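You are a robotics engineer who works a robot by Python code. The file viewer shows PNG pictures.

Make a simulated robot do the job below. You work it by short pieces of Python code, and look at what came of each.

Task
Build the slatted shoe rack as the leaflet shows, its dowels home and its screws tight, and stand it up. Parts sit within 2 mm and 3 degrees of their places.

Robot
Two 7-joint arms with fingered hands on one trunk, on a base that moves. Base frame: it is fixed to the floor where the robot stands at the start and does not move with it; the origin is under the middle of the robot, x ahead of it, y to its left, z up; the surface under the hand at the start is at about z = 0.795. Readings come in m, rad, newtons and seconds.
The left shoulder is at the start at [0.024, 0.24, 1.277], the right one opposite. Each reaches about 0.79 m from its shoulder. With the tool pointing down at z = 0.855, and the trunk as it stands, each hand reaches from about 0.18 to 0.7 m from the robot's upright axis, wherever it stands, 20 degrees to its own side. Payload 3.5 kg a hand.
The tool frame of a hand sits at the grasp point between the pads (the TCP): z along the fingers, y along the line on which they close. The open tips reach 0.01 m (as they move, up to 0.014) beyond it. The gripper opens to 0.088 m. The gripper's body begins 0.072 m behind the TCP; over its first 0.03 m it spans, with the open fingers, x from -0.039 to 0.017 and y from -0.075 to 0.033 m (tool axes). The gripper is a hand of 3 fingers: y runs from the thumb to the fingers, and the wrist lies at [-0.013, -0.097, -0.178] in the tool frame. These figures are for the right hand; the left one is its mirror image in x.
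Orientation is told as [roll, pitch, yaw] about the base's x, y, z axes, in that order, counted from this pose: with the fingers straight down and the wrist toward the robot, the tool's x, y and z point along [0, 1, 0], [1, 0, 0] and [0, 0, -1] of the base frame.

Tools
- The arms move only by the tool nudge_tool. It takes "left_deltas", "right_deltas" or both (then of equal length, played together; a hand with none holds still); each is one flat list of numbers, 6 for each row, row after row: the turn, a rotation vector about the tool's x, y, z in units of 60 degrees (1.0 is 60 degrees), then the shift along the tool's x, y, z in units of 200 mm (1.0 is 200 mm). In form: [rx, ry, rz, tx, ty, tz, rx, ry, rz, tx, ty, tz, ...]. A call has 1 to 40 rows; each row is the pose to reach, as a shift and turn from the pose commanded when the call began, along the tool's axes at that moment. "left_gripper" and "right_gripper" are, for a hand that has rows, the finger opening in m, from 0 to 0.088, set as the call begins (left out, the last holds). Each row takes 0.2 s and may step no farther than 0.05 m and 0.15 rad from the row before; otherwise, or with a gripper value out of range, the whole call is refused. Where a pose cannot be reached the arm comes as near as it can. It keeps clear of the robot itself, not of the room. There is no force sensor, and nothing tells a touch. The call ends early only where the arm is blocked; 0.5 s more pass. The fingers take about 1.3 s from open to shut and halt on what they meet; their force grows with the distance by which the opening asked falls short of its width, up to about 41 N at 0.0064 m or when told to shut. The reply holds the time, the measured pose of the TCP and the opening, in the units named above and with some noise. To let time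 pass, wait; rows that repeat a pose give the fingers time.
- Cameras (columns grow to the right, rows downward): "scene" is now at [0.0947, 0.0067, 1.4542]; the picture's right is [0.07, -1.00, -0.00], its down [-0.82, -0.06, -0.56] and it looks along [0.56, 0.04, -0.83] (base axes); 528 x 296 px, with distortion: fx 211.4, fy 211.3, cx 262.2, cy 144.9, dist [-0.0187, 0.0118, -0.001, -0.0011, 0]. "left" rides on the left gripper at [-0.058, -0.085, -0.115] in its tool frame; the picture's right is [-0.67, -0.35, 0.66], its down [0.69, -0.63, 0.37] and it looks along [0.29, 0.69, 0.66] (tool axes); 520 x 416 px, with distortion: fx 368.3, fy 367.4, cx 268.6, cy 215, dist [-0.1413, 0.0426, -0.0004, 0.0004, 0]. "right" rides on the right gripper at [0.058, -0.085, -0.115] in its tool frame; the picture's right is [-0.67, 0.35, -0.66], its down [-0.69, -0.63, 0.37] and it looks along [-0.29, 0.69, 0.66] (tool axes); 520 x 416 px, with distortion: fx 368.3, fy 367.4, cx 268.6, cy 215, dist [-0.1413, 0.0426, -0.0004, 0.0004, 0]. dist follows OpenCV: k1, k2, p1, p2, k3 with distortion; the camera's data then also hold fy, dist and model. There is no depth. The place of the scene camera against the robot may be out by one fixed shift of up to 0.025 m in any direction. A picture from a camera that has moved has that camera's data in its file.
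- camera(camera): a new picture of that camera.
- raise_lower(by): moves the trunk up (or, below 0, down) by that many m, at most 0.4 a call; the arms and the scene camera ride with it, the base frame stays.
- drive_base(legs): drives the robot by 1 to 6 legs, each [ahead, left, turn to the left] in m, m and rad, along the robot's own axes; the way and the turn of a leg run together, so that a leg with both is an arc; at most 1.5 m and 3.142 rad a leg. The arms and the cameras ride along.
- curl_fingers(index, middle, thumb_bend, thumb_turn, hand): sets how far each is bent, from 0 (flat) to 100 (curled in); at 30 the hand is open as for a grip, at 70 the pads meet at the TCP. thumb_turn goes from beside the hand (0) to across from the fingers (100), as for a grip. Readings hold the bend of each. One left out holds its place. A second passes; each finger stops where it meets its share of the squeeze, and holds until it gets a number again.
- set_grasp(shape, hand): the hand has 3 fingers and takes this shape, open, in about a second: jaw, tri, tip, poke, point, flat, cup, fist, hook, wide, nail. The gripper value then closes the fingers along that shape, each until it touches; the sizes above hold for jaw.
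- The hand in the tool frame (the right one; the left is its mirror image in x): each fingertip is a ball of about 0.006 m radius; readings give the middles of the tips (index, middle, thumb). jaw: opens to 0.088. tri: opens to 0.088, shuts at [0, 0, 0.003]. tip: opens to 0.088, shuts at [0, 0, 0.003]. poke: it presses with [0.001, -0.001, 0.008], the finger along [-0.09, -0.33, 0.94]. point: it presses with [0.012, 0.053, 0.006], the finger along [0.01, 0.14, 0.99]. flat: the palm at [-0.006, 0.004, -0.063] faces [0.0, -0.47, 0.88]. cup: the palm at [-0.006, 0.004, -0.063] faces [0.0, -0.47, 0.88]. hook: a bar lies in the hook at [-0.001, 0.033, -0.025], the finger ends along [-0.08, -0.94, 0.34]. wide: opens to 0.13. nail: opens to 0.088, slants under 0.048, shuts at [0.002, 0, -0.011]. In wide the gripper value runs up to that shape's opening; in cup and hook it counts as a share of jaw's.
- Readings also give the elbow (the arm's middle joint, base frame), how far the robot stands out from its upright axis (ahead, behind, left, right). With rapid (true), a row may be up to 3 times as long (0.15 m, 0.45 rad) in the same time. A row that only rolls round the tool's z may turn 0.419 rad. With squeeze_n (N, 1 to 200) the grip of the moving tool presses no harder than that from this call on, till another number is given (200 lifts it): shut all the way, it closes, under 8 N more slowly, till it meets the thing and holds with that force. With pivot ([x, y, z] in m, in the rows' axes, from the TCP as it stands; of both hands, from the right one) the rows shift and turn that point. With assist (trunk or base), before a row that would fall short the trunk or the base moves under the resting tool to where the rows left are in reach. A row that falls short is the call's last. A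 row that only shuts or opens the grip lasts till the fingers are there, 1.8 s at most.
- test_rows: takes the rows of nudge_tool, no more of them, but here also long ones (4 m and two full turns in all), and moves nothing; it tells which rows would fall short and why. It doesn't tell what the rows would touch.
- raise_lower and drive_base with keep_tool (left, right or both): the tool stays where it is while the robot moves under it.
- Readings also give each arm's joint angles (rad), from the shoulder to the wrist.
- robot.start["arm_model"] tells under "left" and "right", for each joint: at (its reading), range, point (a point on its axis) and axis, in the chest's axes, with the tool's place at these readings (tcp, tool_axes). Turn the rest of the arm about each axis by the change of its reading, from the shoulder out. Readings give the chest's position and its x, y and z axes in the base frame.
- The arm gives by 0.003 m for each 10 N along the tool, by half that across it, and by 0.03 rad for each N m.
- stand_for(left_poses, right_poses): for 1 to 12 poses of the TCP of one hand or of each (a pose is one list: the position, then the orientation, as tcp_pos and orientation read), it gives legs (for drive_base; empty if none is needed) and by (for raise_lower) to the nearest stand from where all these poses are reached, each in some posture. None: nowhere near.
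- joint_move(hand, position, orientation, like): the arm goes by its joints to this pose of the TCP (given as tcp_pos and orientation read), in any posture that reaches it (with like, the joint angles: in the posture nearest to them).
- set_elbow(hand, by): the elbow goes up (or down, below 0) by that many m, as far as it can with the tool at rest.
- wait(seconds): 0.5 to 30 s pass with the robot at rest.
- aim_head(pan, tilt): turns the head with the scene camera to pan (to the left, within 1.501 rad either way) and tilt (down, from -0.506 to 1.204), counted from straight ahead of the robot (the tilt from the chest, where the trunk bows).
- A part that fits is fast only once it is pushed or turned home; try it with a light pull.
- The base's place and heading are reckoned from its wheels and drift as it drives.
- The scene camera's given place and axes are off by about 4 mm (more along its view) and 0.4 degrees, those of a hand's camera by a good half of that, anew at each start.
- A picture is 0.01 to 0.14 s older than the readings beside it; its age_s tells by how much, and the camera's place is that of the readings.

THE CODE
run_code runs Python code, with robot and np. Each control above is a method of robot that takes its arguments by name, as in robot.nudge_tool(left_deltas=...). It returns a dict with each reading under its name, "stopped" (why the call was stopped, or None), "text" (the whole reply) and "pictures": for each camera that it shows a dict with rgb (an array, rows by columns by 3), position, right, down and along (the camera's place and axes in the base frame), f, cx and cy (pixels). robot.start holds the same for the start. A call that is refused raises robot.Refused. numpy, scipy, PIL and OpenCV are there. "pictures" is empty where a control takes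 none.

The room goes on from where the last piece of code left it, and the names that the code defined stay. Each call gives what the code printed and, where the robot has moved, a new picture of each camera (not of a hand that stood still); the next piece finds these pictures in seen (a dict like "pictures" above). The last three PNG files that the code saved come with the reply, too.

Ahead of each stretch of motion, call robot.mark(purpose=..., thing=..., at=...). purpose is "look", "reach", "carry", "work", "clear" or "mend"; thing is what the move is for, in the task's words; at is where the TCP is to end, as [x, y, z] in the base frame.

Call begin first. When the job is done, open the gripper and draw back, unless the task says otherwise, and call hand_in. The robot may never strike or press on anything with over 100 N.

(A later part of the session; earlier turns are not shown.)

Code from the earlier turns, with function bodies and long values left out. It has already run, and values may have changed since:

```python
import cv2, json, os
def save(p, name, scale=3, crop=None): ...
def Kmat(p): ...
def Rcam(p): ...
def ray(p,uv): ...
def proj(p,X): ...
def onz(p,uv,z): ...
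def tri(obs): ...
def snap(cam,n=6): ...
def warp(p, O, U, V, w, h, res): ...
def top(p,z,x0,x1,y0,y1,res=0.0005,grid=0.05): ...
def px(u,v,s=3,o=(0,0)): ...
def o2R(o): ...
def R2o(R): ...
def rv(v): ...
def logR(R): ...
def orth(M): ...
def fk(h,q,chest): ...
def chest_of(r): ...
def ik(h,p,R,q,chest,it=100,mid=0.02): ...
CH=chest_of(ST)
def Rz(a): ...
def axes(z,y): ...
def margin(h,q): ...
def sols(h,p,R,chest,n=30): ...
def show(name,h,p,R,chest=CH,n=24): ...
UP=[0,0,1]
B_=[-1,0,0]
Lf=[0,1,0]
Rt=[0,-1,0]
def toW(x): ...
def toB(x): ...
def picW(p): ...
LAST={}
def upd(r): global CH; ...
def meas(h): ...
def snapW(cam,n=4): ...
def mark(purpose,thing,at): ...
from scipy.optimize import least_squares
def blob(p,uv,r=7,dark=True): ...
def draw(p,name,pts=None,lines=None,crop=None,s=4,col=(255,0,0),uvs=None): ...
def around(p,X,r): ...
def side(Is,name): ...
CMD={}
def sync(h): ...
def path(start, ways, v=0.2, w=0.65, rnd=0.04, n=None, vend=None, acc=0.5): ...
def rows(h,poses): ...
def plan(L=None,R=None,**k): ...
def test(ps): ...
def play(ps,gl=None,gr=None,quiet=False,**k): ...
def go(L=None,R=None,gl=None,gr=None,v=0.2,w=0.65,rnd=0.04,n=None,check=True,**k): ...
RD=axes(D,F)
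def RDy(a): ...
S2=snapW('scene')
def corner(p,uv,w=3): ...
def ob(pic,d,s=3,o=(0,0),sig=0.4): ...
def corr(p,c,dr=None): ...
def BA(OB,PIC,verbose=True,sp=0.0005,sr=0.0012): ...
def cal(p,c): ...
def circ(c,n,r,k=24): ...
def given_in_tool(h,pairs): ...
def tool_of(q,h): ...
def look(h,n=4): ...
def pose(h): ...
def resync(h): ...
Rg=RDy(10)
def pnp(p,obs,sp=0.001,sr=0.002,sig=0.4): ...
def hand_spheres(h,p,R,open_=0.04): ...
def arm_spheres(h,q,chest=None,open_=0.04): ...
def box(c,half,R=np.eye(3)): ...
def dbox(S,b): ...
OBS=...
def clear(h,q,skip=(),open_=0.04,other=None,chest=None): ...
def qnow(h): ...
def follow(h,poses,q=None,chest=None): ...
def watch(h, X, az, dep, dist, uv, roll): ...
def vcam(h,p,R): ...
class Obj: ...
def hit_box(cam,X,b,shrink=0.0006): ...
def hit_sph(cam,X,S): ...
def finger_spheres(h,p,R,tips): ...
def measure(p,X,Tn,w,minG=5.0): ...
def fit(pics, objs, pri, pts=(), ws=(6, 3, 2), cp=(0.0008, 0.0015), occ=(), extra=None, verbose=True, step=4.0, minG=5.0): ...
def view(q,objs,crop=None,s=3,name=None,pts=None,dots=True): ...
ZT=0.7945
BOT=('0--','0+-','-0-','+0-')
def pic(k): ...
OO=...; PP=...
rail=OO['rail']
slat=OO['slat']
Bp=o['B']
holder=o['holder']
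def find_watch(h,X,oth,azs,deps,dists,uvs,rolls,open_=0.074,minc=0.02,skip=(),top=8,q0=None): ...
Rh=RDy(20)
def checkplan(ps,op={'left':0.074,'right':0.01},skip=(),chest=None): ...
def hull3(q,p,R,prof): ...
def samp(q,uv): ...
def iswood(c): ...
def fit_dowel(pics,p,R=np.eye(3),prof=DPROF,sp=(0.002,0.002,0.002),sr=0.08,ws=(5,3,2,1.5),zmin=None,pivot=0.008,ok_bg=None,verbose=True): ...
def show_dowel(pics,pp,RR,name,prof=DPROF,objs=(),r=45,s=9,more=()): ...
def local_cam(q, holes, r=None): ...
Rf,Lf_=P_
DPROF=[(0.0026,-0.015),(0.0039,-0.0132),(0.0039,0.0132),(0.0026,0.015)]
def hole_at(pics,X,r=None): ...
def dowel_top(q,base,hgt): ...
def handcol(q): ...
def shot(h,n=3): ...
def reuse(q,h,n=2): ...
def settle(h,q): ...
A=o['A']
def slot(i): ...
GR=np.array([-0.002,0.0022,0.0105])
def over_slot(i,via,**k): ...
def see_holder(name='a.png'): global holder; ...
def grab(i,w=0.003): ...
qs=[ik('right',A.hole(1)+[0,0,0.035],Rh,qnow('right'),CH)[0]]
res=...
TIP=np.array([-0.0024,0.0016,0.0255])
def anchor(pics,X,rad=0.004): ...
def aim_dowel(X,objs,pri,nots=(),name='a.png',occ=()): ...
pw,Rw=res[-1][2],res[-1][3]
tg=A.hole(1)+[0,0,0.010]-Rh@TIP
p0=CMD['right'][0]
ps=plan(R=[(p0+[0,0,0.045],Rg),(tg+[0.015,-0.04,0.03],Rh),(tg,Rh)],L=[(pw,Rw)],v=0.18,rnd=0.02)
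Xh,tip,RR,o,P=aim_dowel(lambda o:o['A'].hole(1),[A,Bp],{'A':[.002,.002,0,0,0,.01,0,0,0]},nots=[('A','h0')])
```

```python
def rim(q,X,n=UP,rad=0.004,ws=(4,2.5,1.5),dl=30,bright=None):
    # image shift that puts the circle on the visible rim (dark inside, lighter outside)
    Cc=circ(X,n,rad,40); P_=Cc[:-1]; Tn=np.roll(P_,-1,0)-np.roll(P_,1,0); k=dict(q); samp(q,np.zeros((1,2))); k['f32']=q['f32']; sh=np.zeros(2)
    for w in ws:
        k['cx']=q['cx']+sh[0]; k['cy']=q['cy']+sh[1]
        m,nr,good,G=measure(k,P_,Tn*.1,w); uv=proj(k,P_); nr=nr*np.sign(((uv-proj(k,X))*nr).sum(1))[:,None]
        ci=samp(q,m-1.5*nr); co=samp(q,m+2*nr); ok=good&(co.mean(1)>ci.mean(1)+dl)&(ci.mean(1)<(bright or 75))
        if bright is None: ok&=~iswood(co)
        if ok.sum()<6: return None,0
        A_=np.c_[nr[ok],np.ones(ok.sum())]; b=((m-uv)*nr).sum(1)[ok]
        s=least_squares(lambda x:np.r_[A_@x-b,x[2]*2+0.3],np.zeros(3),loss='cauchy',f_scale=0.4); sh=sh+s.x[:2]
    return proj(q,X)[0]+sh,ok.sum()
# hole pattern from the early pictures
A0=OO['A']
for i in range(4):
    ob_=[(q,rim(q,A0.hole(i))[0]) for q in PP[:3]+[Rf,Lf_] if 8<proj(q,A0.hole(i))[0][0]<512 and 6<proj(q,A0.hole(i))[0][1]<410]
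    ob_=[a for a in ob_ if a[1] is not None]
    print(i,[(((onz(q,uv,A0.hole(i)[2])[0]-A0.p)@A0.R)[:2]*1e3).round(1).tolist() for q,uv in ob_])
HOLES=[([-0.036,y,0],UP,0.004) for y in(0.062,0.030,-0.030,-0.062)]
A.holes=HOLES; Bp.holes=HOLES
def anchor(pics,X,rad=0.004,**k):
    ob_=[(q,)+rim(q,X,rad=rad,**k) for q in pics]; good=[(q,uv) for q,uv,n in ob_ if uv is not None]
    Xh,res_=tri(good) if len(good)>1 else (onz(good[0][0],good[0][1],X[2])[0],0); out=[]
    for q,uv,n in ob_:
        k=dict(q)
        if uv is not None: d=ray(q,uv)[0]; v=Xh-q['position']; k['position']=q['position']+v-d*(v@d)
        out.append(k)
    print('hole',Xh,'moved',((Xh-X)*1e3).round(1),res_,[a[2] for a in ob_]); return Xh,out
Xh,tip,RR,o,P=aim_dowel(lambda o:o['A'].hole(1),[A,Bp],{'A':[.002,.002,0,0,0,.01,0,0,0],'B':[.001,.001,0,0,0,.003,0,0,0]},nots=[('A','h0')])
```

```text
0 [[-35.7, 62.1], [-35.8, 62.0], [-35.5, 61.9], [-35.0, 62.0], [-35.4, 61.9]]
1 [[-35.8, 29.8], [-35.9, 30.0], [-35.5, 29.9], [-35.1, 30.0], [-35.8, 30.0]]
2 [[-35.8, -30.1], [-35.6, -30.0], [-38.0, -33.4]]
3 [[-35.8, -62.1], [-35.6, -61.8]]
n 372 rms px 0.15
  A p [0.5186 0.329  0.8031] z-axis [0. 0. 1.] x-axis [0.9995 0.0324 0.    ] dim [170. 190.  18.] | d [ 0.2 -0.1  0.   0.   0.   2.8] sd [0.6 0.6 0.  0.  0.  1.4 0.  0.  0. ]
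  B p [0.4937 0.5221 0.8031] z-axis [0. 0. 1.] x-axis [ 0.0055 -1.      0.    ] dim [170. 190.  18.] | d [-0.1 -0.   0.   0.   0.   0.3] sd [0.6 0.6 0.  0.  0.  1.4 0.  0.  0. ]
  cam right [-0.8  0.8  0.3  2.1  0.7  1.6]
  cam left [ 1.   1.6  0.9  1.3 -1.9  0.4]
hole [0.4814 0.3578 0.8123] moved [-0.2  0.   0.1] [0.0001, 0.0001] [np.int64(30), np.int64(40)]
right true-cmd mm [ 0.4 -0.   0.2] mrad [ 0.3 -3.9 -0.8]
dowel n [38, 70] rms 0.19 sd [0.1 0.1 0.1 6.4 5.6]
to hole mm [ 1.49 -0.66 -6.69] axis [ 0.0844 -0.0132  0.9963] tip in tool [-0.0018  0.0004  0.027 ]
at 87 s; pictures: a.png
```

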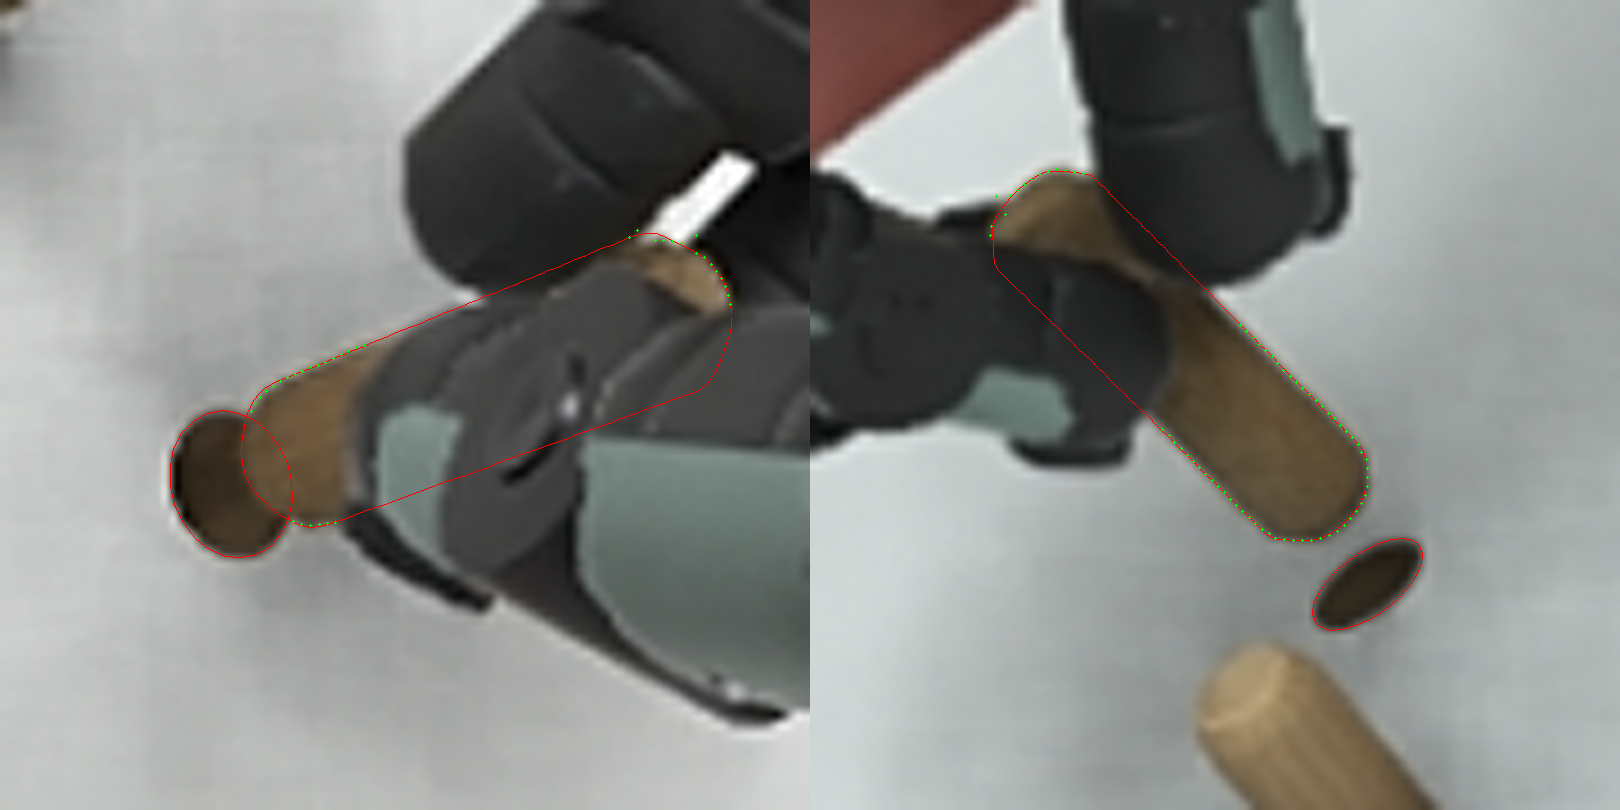

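```python
def upright(ax):
    c=np.cross(ax,[0,0,1.]); return rv(c/max(np.linalg.norm(c),1e-9)*np.arcsin(np.linalg.norm(c)))
def insert(Xh,tip,RR,depth=0.0055):
    p0,R0=CMD['right']; Q=upright(RR[:,2]); R1=Q@R0; pz=Xh+Q@(p0-tip); gap=tip[2]-Xh[2]
    mark('work','dowel',pz-[0,0,depth])
    ps=path((p0,R0),[(pz+[0,0,0.003],R1)],n=3)+[(pz-[0,0,d],R1) for d in(-0.0015,0,0.0015,0.003,0.0045,depth)]
    r=play({'right':ps}); return r
TH_=np.array([0.0,-0.0145,0.009])
def thumb_over(Xh,hgt,Rp):
    p0,R0=CMD['right']; tgp=Xh+[0,0,hgt+0.005]-Rp@TH_
    ps={'right':[(p0,R0)]+path((p0,R0),[([p0[0],p0[1],tgp[2]],R0),(tgp,Rp)],v=0.08,rnd=0.006)}
    return play(ps,gr=0.016)
def see_dowel(Xh,hgt,objs,pri,qL,nots=(),name='a.png',occ=()):
    qs=[shot('right',2)]+([reuse(qL,'left')] if qL is not None else [])
    for q in qs: q['not']=set(nots)
    o,P=fit(qs,objs,pri,ws=(6,3,2),cp=(0.001,0.002),step=6,occ=occ); X=Xh(o); a=settle('right',P[0])
    pp,RR=fit_dowel(P,X+[0,0,hgt-0.015],prof=DPROF,zmin=X[2]+0.003,sp=(0.001,0.001,0.004)); top=pp+RR[:,2]*0.015; print('top mm',((top-X)*1e3).round(1),RR[:,2])
    T=a[0]+a[1]@TH_; print('thumb-top mm',((T-top)*1e3).round(1))
    show_dowel(P,pp,RR,name,prof=DPROF,r=60,s=7,more=[circ(X,UP,0.004)]); return top,T,o,P
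A=o['A']; Bp=o['B']
insert(Xh,tip,RR); thumb_over(Xh,0.0265,Rh)
top,T,o,P=see_dowel(lambda o:o['A'].hole(1),0.0265,[A,Bp],{'A':[.002,.002,0,0,0,.01,0,0,0]},P[1],nots=[('A','h0'),('A','h1')])
```

```text
right n 9 at [0.4803 0.3598 0.8349] err mm [2.3 0.1 1.4] rot [-0.001 -0.002 -0.001] grip 0.0016 q [ 0.6   0.09 -1.14  1.46  0.32 -1.41  1.42]
["right joints allow a turn about the tool's z of: [0.349, -1.047]"]
right n 6 at [0.4973 0.3632 0.8525] err mm [ 2.2  0.4 -0.3] rot [-0.005 -0.002  0.001] grip 0.0141 q [ 0.66  0.08 -1.06  1.44  0.49 -1.46  1.36]
["right joints allow a turn about the tool's z of: [0.524, -1.92]"]
n 348 rms px 0.12
  A p [0.5186 0.329  0.8031] z-axis [0. 0. 1.] x-axis [0.9995 0.0324 0.    ] dim [170. 190.  18.] | d [ 0.  0.  0.  0.  0. -0.] sd [0.2 0.1 0.  0.  0.  0.9 0.  0.  0. ]
  cam right [0.5 0.5 0.6 1.6 0.5 1.3]
  cam left [ 0.8  0.3  0.1  0.5 -0.6  0.1]
right true-cmd mm [-0.4 -1.1  0.4] mrad [-3.8 -4.8  0.2]
dowel n [66, 87] rms 0.12 sd [0.  0.  0.1 5.5 5.8]
top mm [-0.3  0.1 27.2] [ 0.001  -0.0021  1.    ]
thumb-top mm [-0.3 -1.1  4.8]
at 92 s; pictures: scene, right, a.png
```

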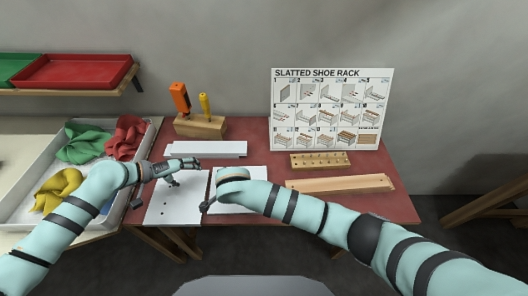

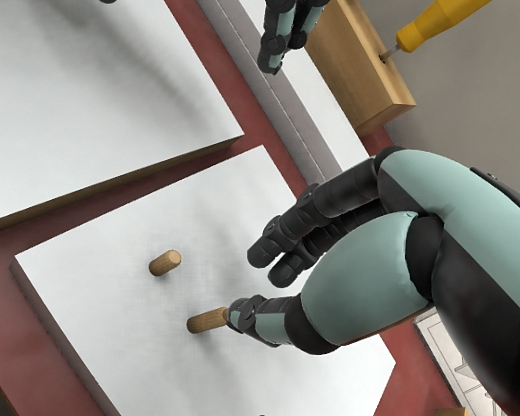

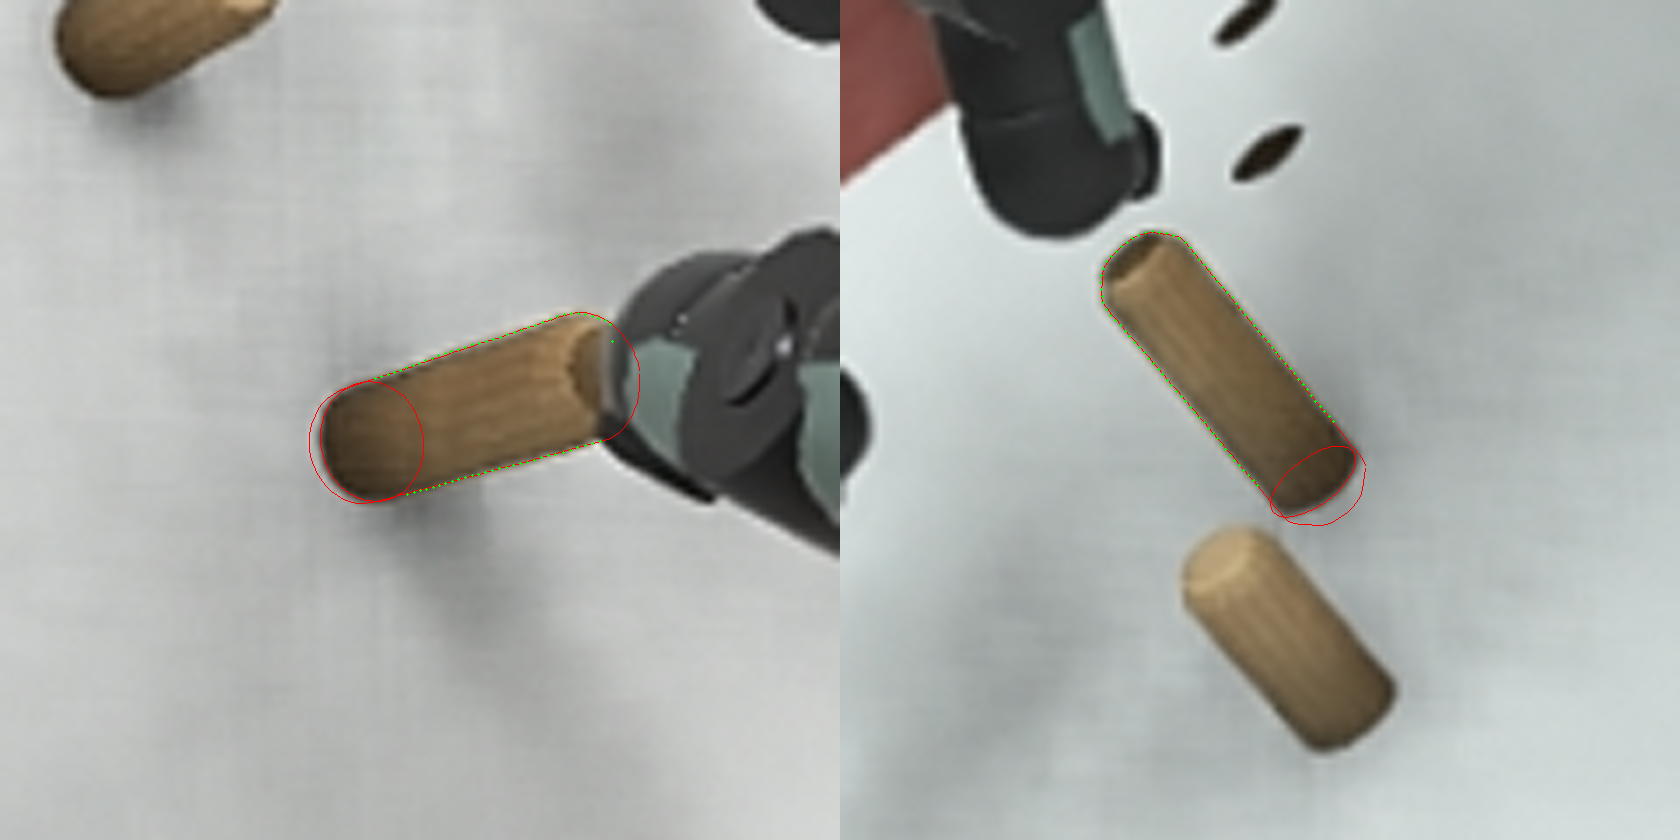

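```python
def press(top,T,home,over=0.013):
    p0,R0=CMD['right']; p1=p0+(top-T)*[1,1,0]+[-0.0003,-0.0007,0]; pe=p1+[0,0,home-T[2]-over]
    mark('work','dowel',pe+[0,0,over])
    ps=[(p1+[0,0,-0.003],R0)]+path((p1+[0,0,-0.003],R0),[(pe,R0)],v=0.03,acc=0.25)+[(pe,R0)]
    r=play({'right':ps},quiet=True); print('gives mm',((meas('right')[0]-pe)*1e3).round(1),r['right_fingertips'][2])
    mark('clear','dowel',p1+[0,0,0.002]); go(R=[(p1+[0,0,0.002],R0)],v=0.1,check=False,quiet=True)
press(top,T,Xh[2]+0.018)
top,T,o,P=see_dowel(lambda o:o['A'].hole(1),0.018,[A,Bp],{'A':[.002,.002,0,0,0,.01,0,0,0]},P[1],nots=[('A','h0'),('A','h1')]); A=o['A']
S_=look('scene',4); S_['cam']='scene'; view(S_,[A,Bp,rail],crop=(110,90,330,240),s=6,name='b.png')
```

```text
["right joints allow a turn about the tool's z of: [0.524, -1.745]"]
gives mm [-1.5  3.9 11.3] [-0.0018, -0.0145, 0.0014]
["right joints allow a turn about the tool's z of: [0.524, -1.92]"]
n 346 rms px 0.14
  A p [0.5188 0.3291 0.8031] z-axis [0. 0. 1.] x-axis [0.9995 0.032  0.    ] dim [170. 190.  18.] | d [ 0.2  0.2  0.   0.   0.  -0.4] sd [0.2 0.1 0.  0.  0.  0.9 0.  0.  0. ]
  cam right [-1.   1.1  1.2  0.8 -0.8  2.8]
  cam left [ 0.  -0.   0.2 -0.1 -0.8 -0.1]
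right true-cmd mm [0.7 0.6 0.5] mrad [-3.6 -4.   0.8]
dowel n [59, 59] rms 0.15 sd [ 0.   0.   0.1 10.5 11.6]
top mm [-0.1 -0.  18.2] [ 0.0141 -0.0035  0.9999]
thumb-top mm [ 0.  -0.2 16.3]
at 95 s; pictures: scene, a.png, b.png
```

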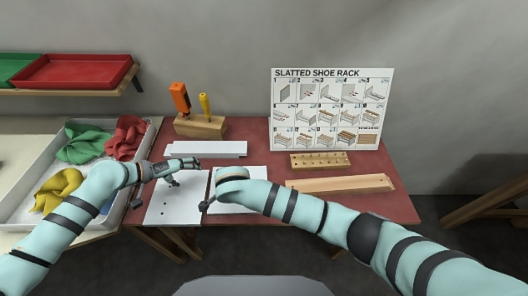

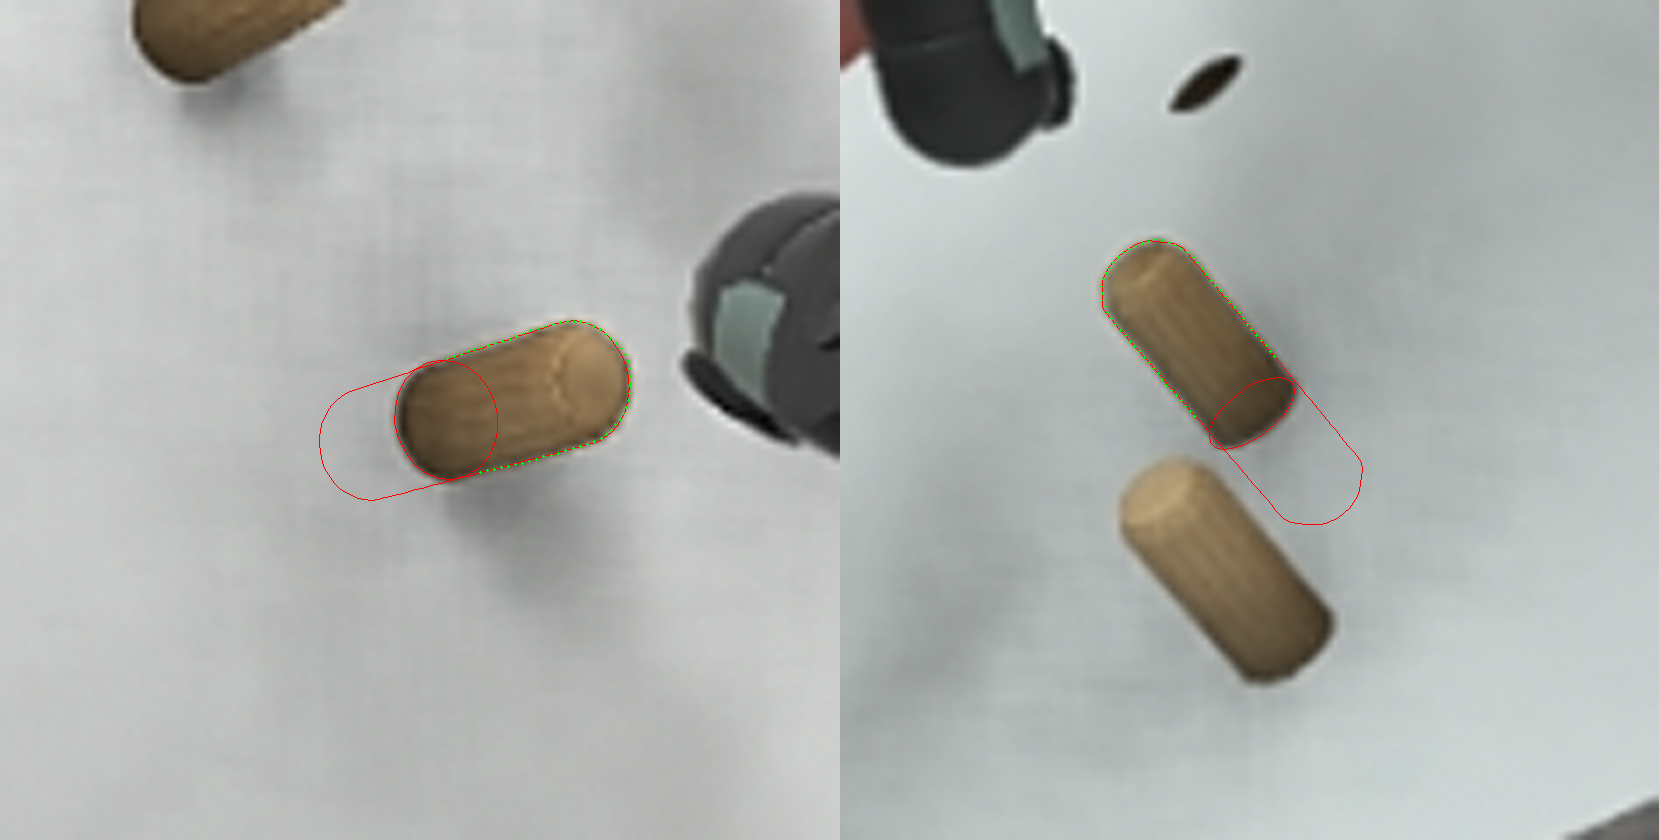

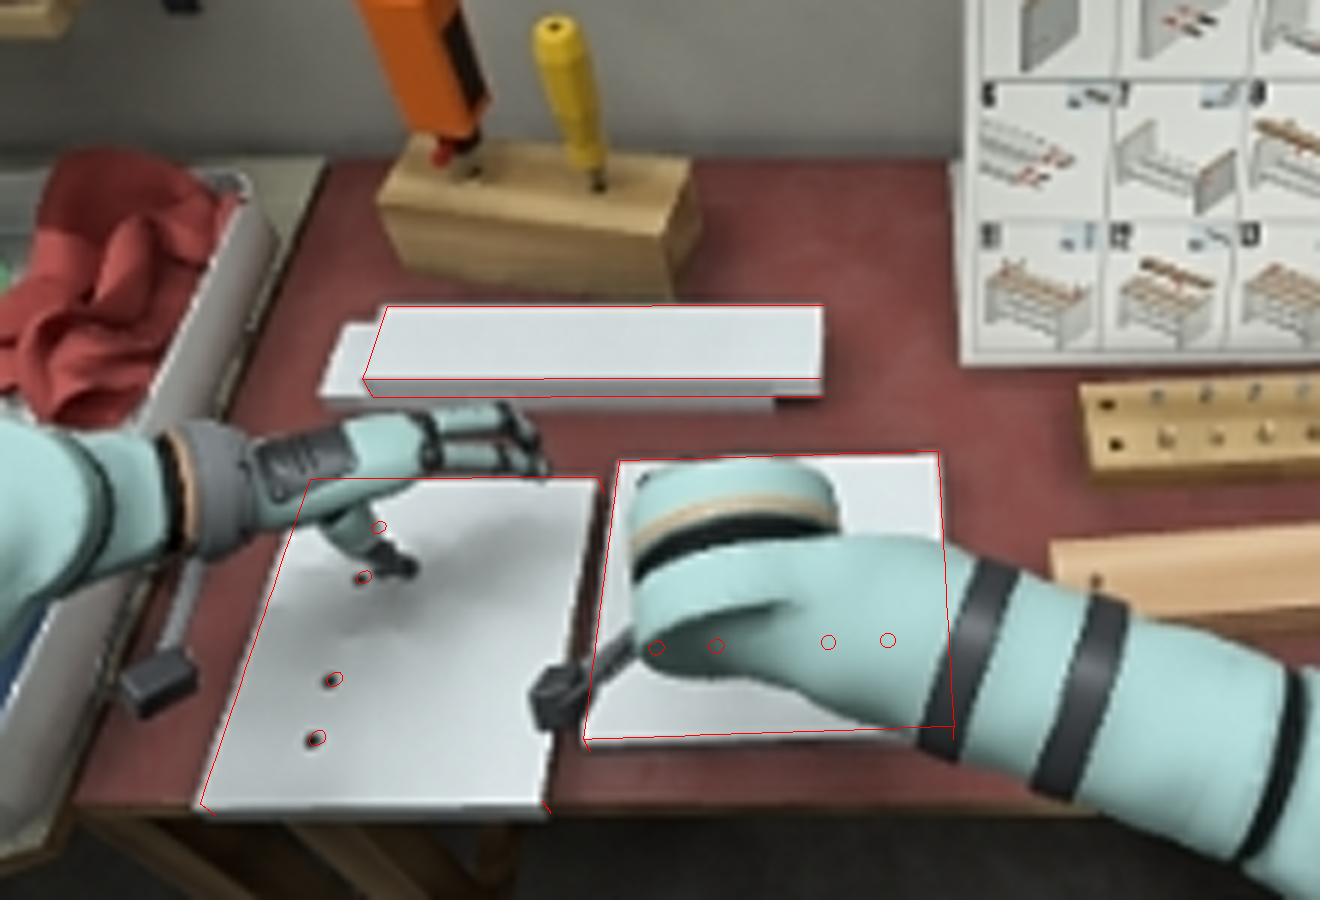

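```python
qL1=pic('L1'); qS=cal(S2,'scene'); qS['cam']='scene'
b1=tri([(qL1,px(830,287)),(S_,px(691,159,6,(110,90)))]); b2=tri([(qL1,px(873,374)),(S_,px(664,236,6,(110,90)))]); print(b1,b2,onz(S_,px(378,203,6,(110,90)),b2[0][2]))
b3=onz(S_,px(378,203,6,(110,90)),b2[0][2])[0]; ya=np.arctan2(-(b3-b2[0])[0],(b3-b2[0])[1]); Lb_=np.linalg.norm(b3-b2[0]); Wb=np.linalg.norm(b1[0]-b2[0]); Hb=b2[0][2]-ZT
block=Obj('block',b2[0]+Rz(ya)@[Wb/2,Lb_/2,-Hb/2],Rz(ya),[Wb,Lb_,Hb],skip=BOT)
qR=P[0]
o,P_=fit([qL1,qR,S_],[A,block],{'block':[.003,.003,.003,0,0,.03,.004,.006,.0001]},ws=(6,4,2),cp=(0.0005,0.001),occ=[rail]); block=o['block']
side([view(P_[0],[block],crop=(100,50,360,250),s=3),view(P_[1],[block],crop=(280,0,520,200),s=3)],'a.png')
OBS['block']=block.box(); OBS['A']=A.box()
rail.dim=np.array([0.058,0.279,0.018]); rail.p[2]=A.p[2]+0.018
rail.holes=[([x,0,0],n,0.004) for n in(Rt,Lf) for x in(-0.016,0.016)]
Rp=rail.R@RD; gp=rail.W([0.0003,0.008,0.0035])
ps=plan(L=[(gp+[-0.03,0.01,0.06],RDy(-20)),(gp+[0,0,0.035],Rp),(gp,Rp)]); checkplan(ps,op={'left':0.07,'right':0.016},skip=('rails',))
# rail in its place
Rrail=A.R@np.array([Rt,UP,B_]).T
def rail_home(k): return Obj('rail%d'%k,A.W([-0.036,0.046*(1 if k==0 else -1),0.009+0.1395]),A.R@np.array([Rt,UP,B_]).T,rail.dim,rail.holes)
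def carry_pose(o_from,hand,o_to): 
    Q=o_to.R@o_from.R.T; return o_to.p+Q@(hand[0]-o_from.p),Q@hand[1]
r0=rail_home(0); ph,Rhv=carry_pose(rail,(gp,Rp),r0); print(ph,Rhv)
ps2={'left':path((gp,Rp),[(gp+[0,0,0.07],Rp),(ph+[0.06,0.02,0.08],rv(0.75*logR(Rhv@Rp.T))@Rp),(ph+[0,0,0.03],Rhv)])}
Q,E=follow('left',ps['left']); Q2,E2=follow('left',ps2['left'],Q[-1]); print(Q2.round(2),E2.max())
res=find_watch('right',r0.W([0,-0.12,0]),[np.r_[arm_spheres('left',Q2[-1]),np.c_[r0.W(np.outer(np.linspace(-.14,.17,12),[0,1,0])),np.full(12,.032)]]],(40,55,70),(15,22),(.19,.22),((170,110),(120,170),(110,90)),(0,-25,-45),open_=0.016)
```

```text
(array([0.8077, 0.3989, 0.8611]), [0.0008, 0.0008]) (array([0.7397, 0.4099, 0.8592]), [0.0002, 0.0002]) [[0.7697 0.5994 0.8592]]
n 520 rms px 0.24
  block p [0.7879 0.4991 0.8308] z-axis [0. 0. 1.] x-axis [ 0.987  -0.1609  0.    ] dim [ 69.1 193.3  64.7] | d [-0.8 -0.1  3.9  0.   0.  -4.8] sd [0.8 0.6 0.4 0.  0.  4.1 0.5 1.2 0.1]
  cam L1 [-0.2 -1.   1.6  1.9 -0.2  0.9]
  cam right [ 0.   0.   0.  -0.  -0.   0.9]
  cam scene [ 0.2 -0.4  0.4  1.1  0.9  0. ]
left ik err 0.0002 max dq [0.07 0.06 0.06 0.1  0.2  0.11 0.29] end [ 0.68  0.3  -0.5   0.97  0.53 -1.01  0.8 ] [(28, 'B'), (31, 'B'), (37, 'B'), (43, 'B'), (50, 'B'), (56, 'B'), (56, 'bl'), (41, 'bl'), (26, 'bl'), (11, 'bl'), (7, 'bl'), (7, 'bl')]
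every row is in reach
[0.4778 0.3735 0.9596] [[-0.      0.032   0.9995]
 [-0.     -0.9995  0.032 ]
 [ 1.      0.      0.    ]]
[[ 0.68  0.31 -0.49  1.01  0.54 -1.04  0.81]
 [ 0.67  0.32 -0.47  1.09  0.57 -1.14  0.83]
 [ 0.66  0.35 -0.44  1.22  0.61 -1.26  0.86]
 [ 0.63  0.37 -0.46  1.35  0.58 -1.31  0.86]
 [ 0.58  0.39 -0.5   1.47  0.51 -1.32  0.85]
 [ 0.55  0.42 -0.54  1.58  0.44 -1.33  0.83]
 [ 0.52  0.45 -0.58  1.68  0.37 -1.32  0.8 ]
 [ 0.49  0.48 -0.63  1.77  0.3  -1.31  0.77]
 [ 0.47  0.52 -0.67  1.84  0.23 -1.29  0.74]
 [ 0.45  0.56 -0.72  1.92  0.15 -1.27  0.7 ]
 [ 0.44  0.6  -0.76  1.98  0.08 -1.25  0.67]
 [ 0.43  0.64 -0.81  2.04  0.   -1.22  0.63]
 [ 0.43  0.68 -0.86  2.1  -0.08 -1.19  0.59]
 [ 0.43  0.73 -0.9   2.15 -0.15 -1.15  0.55]
 [ 0.43  0.78 -0.95  2.19 -0.23 -1.11  0.51]
 [ 0.42  0.81 -1.01  2.21 -0.35 -1.05  0.48]
 [ 0.4   0.84 -1.07  2.2  -0.52 -0.98  0.48]
 [ 0.38  0.86 -1.13  2.18 -0.7  -0.91  0.49]
 [ 0.37  0.88 -1.18  2.15 -0.87 -0.85  0.51]
 [ 0.36  0.89 -1.21  2.13 -0.98 -0.83  0.53]
 [ 0.36  0.89 -1.22  2.12 -1.01 -0.82  0.53]] 0.0001098384084649903
(40, 22, 0.22, (170, 110), -25) [0.4709 0.2647 0.8669] [ 0.49  0.01 -0.87] [ 0.59  0.57 -1.35  1.88 -0.09 -1.06  1.21] (0.041, 'A')
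(40, 22, 0.19, (110, 90), -25) [0.4953 0.2656 0.861 ] [ 0.52  0.05 -0.86] [ 0.53  0.51 -1.29  1.77 -0.25 -1.05  1.42] (0.034, 'A')
(40, 22, 0.19, (170, 110), -25) [0.4922 0.2826 0.8557] [ 0.49  0.01 -0.87] [ 0.62  0.49 -1.34  1.75 -0.09 -1.01  1.21] (0.028, 'other')
(40, 22, 0.22, (110, 90), -25) [0.474  0.2477 0.8723] [ 0.52  0.05 -0.86] [ 0.5   0.58 -1.29  1.9  -0.24 -1.1   1.42] (0.045, 'A')
(40, 22, 0.22, (110, 90), -45) [0.4783 0.2608 0.9011] [ 0.68 -0.07 -0.73] [ 0.64  0.57 -1.44  1.93 -0.25 -1.27  1.29] (0.033, 'other')
(40, 22, 0.19, (110, 90), -45) [0.4996 0.2787 0.8899] [ 0.68 -0.07 -0.73] [ 0.67  0.5  -1.43  1.81 -0.26 -1.21  1.29] (0.022, 'other')
(40, 15, 0.22, (170, 110), -45) [0.4695 0.2711 0.8823] [ 0.73 -0.06 -0.68] [ 0.67  0.55 -1.53  1.87 -0.34 -1.21  1.24] (0.035, 'other')
(40, 15, 0.19, (110, 90), -45) [0.4944 0.2743 0.8837] [ 0.75 -0.02 -0.66] [ 0.62  0.5  -1.46  1.76 -0.51 -1.18  1.45] (0.034, 'other')
at 95 s; pictures: scene, a.png
```

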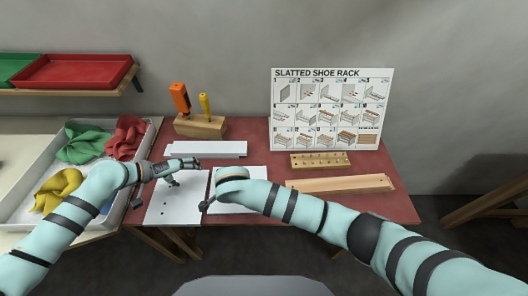

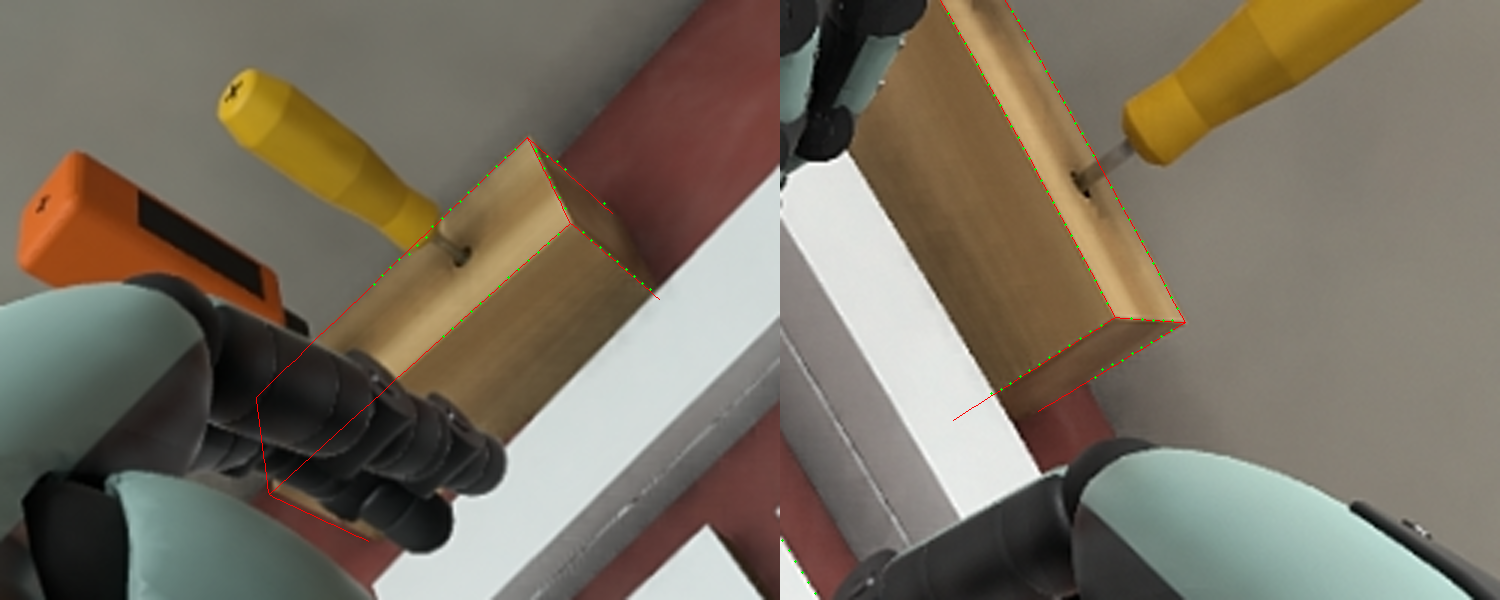

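```python
pwR,RwR=res[0][2],res[0][3]
CMD['left']=(tool_of(P[1],'left')[0],CMD['left'][1])
mark('reach','rail',gp)
ps=plan(L=[(gp+[-0.035,0.01,0.065],RDy(-20)),(gp+[0,0,0.032],Rp)],R=[(CMD['right'][0]+[0,-0.04,0.02],Rh),(pwR,RwR)],w=0.6)
checkplan(ps,op={'left':0.07,'right':0.016}); play(ps,gl=0.069)
qL=shot('left',2); qR=shot('right',2); qR['not']={('A','h0'),('A','h1')}
o,P=fit([qL,qR],[A,Bp,rail,block],{'rail':[.002,.002,.0005,0,0,.01,.001,.002,0]},ws=(8,5,3,2),cp=(0.001,0.002),step=5)
side([view(q,o,s=1.8) for q in P],'a.png'); settle('left',P[0]); settle('right',P[1])
```

```text
left ik err 0.0001 max dq [0.07 0.06 0.05 0.09 0.19 0.1  0.27] end [ 0.67  0.33 -0.46  1.1   0.57 -1.15  0.83] [(28, 'B'), (32, 'B'), (38, 'B'), (44, 'B'), (48, 'ra'), (48, 'ra'), (49, 'ra'), (46, 'ra'), (37, 'ra'), (24, 'bl'), (15, 'bl'), (12, 'bl')]
right ik err 0.0001 max dq [0.02 0.06 0.04 0.08 0.1  0.07 0.03] end [ 0.57  0.56 -1.32  1.88 -0.09 -1.05  1.18] [(36, 'A'), (42, 'A'), (51, 'A'), (53, 'A'), (51, 'A'), (49, 'A'), (47, 'A'), (45, 'A'), (43, 'A'), (42, 'A'), (41, 'A'), (41, 'A')]
every row is in reach
left n 12 at [0.6796 0.4564 0.8586] err mm [1.4 0.8 2. ] rot [ 0.003  0.006 -0.006] grip 0.0665 q [ 0.67  0.33 -0.45  1.12  0.58 -1.17  0.82]
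right n 12 at [0.472  0.2677 0.8678] err mm [1.2 3.  0.9] rot [-0.003  0.    -0.004] grip 0.016 q [ 0.56  0.55 -1.32  1.88 -0.08 -1.07  1.17]
["left joints allow a turn about the tool's z of: [1.047, -1.222]", "right joints allow a turn about the tool's z of: [1.396, -1.745]"]
n 621 rms px 0.21
  rail p [0.6799 0.4488 0.8202] z-axis [0. 0. 1.] x-axis [ 1.     -0.0002  0.    ] dim [ 58.  279.6  18. ] | d [ 2.   1.3 -0.9  0.   0.  -0.6] sd [0.3 1.  0.1 0.  0.  1.8 0.1 1.8 0. ]
  cam left [-0.1 -1.   0.1  0.1  0.4 -0.9]
  cam right [-0.5  2.5 -0.2  2.7  2.2  0.8]
left true-cmd mm [ 0.2 -0.4  1.5] mrad [ 2.1  6.6 -4.7]
right true-cmd mm [ 0.3 -0.2 -0.7] mrad [-2.1  0.1 -1.2]
at 99 s; pictures: scene, right, left, a.png
```

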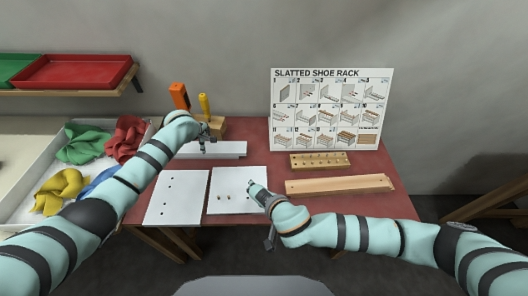

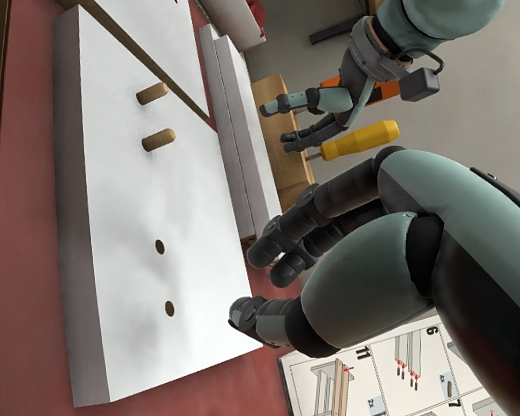

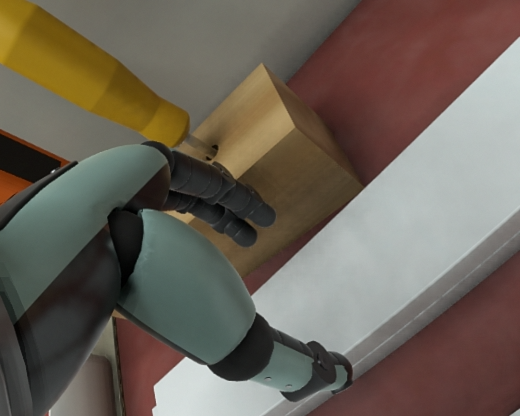

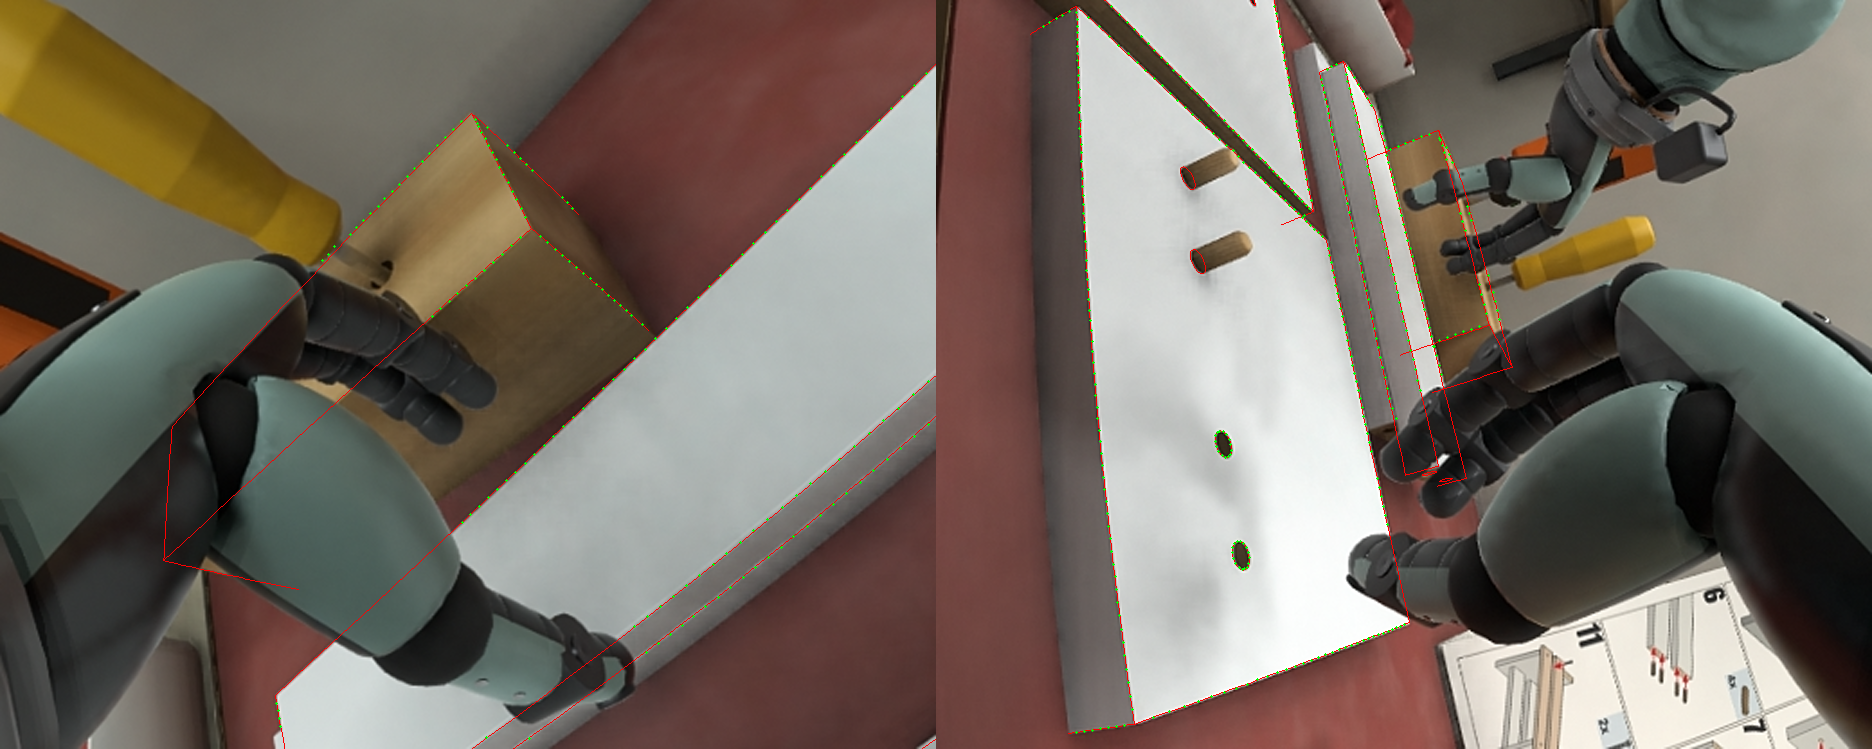

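```python
rail=o['rail']; rail.dim=np.array([0.058,0.280,0.018]); block=o['block']
print(LAST['left_fingertips'])
a=tool_of(P[0],'left'); CMD['left']=a
Rp=rail.R@RD; gp=rail.W([0.0,0.008,0.0035])
mark('reach','rail',gp)
go(L=[(gp,Rp)],v=0.06)
qL0=shot('left',1)
r=play({'left':[CMD['left']]},gl=0.0,squeeze_n=30); print(r['left_fingertips'],r['left_bend'])
qL=shot('left',1); qR=reuse(P[1],'right')
side([view(qL0,[rail],s=1.8),view(qL,[rail],s=1.8)],'a.png'); view(qR,[rail],crop=(200,40,340,200),s=7,name='b.png')
```

```text
[[-0.0048, 0.0397, 0.0027], [0.0083, 0.0401, 0.0033], [-0.0004, -0.0406, 0.0017]]
left n 6 at [0.6803 0.4599 0.8231] err mm [ 0.4  3.1 -0.6] rot [ 0.005 -0.002  0.004] grip 0.0665 q [ 0.68  0.3  -0.48  0.97  0.52 -1.01  0.79]
["left joints allow a turn about the tool's z of: [0.873, -0.873]"]
left n 1 at [0.6803 0.4599 0.823 ] err mm [ 0.4  3.1 -0.7] rot [ 0.005 -0.002  0.004] grip 0.05 q [ 0.68  0.3  -0.48  0.97  0.52 -1.01  0.79]
["left joints allow a turn about the tool's z of: [0.873, -0.873]"]
[[-0.0054, 0.0314, 0.0034], [0.0096, 0.0329, 0.0033], [0.0, -0.0318, 0.0026]] [46.0, 46.0, 50.0, 100.0]
at 101 s; pictures: scene, left, a.png, b.png
```

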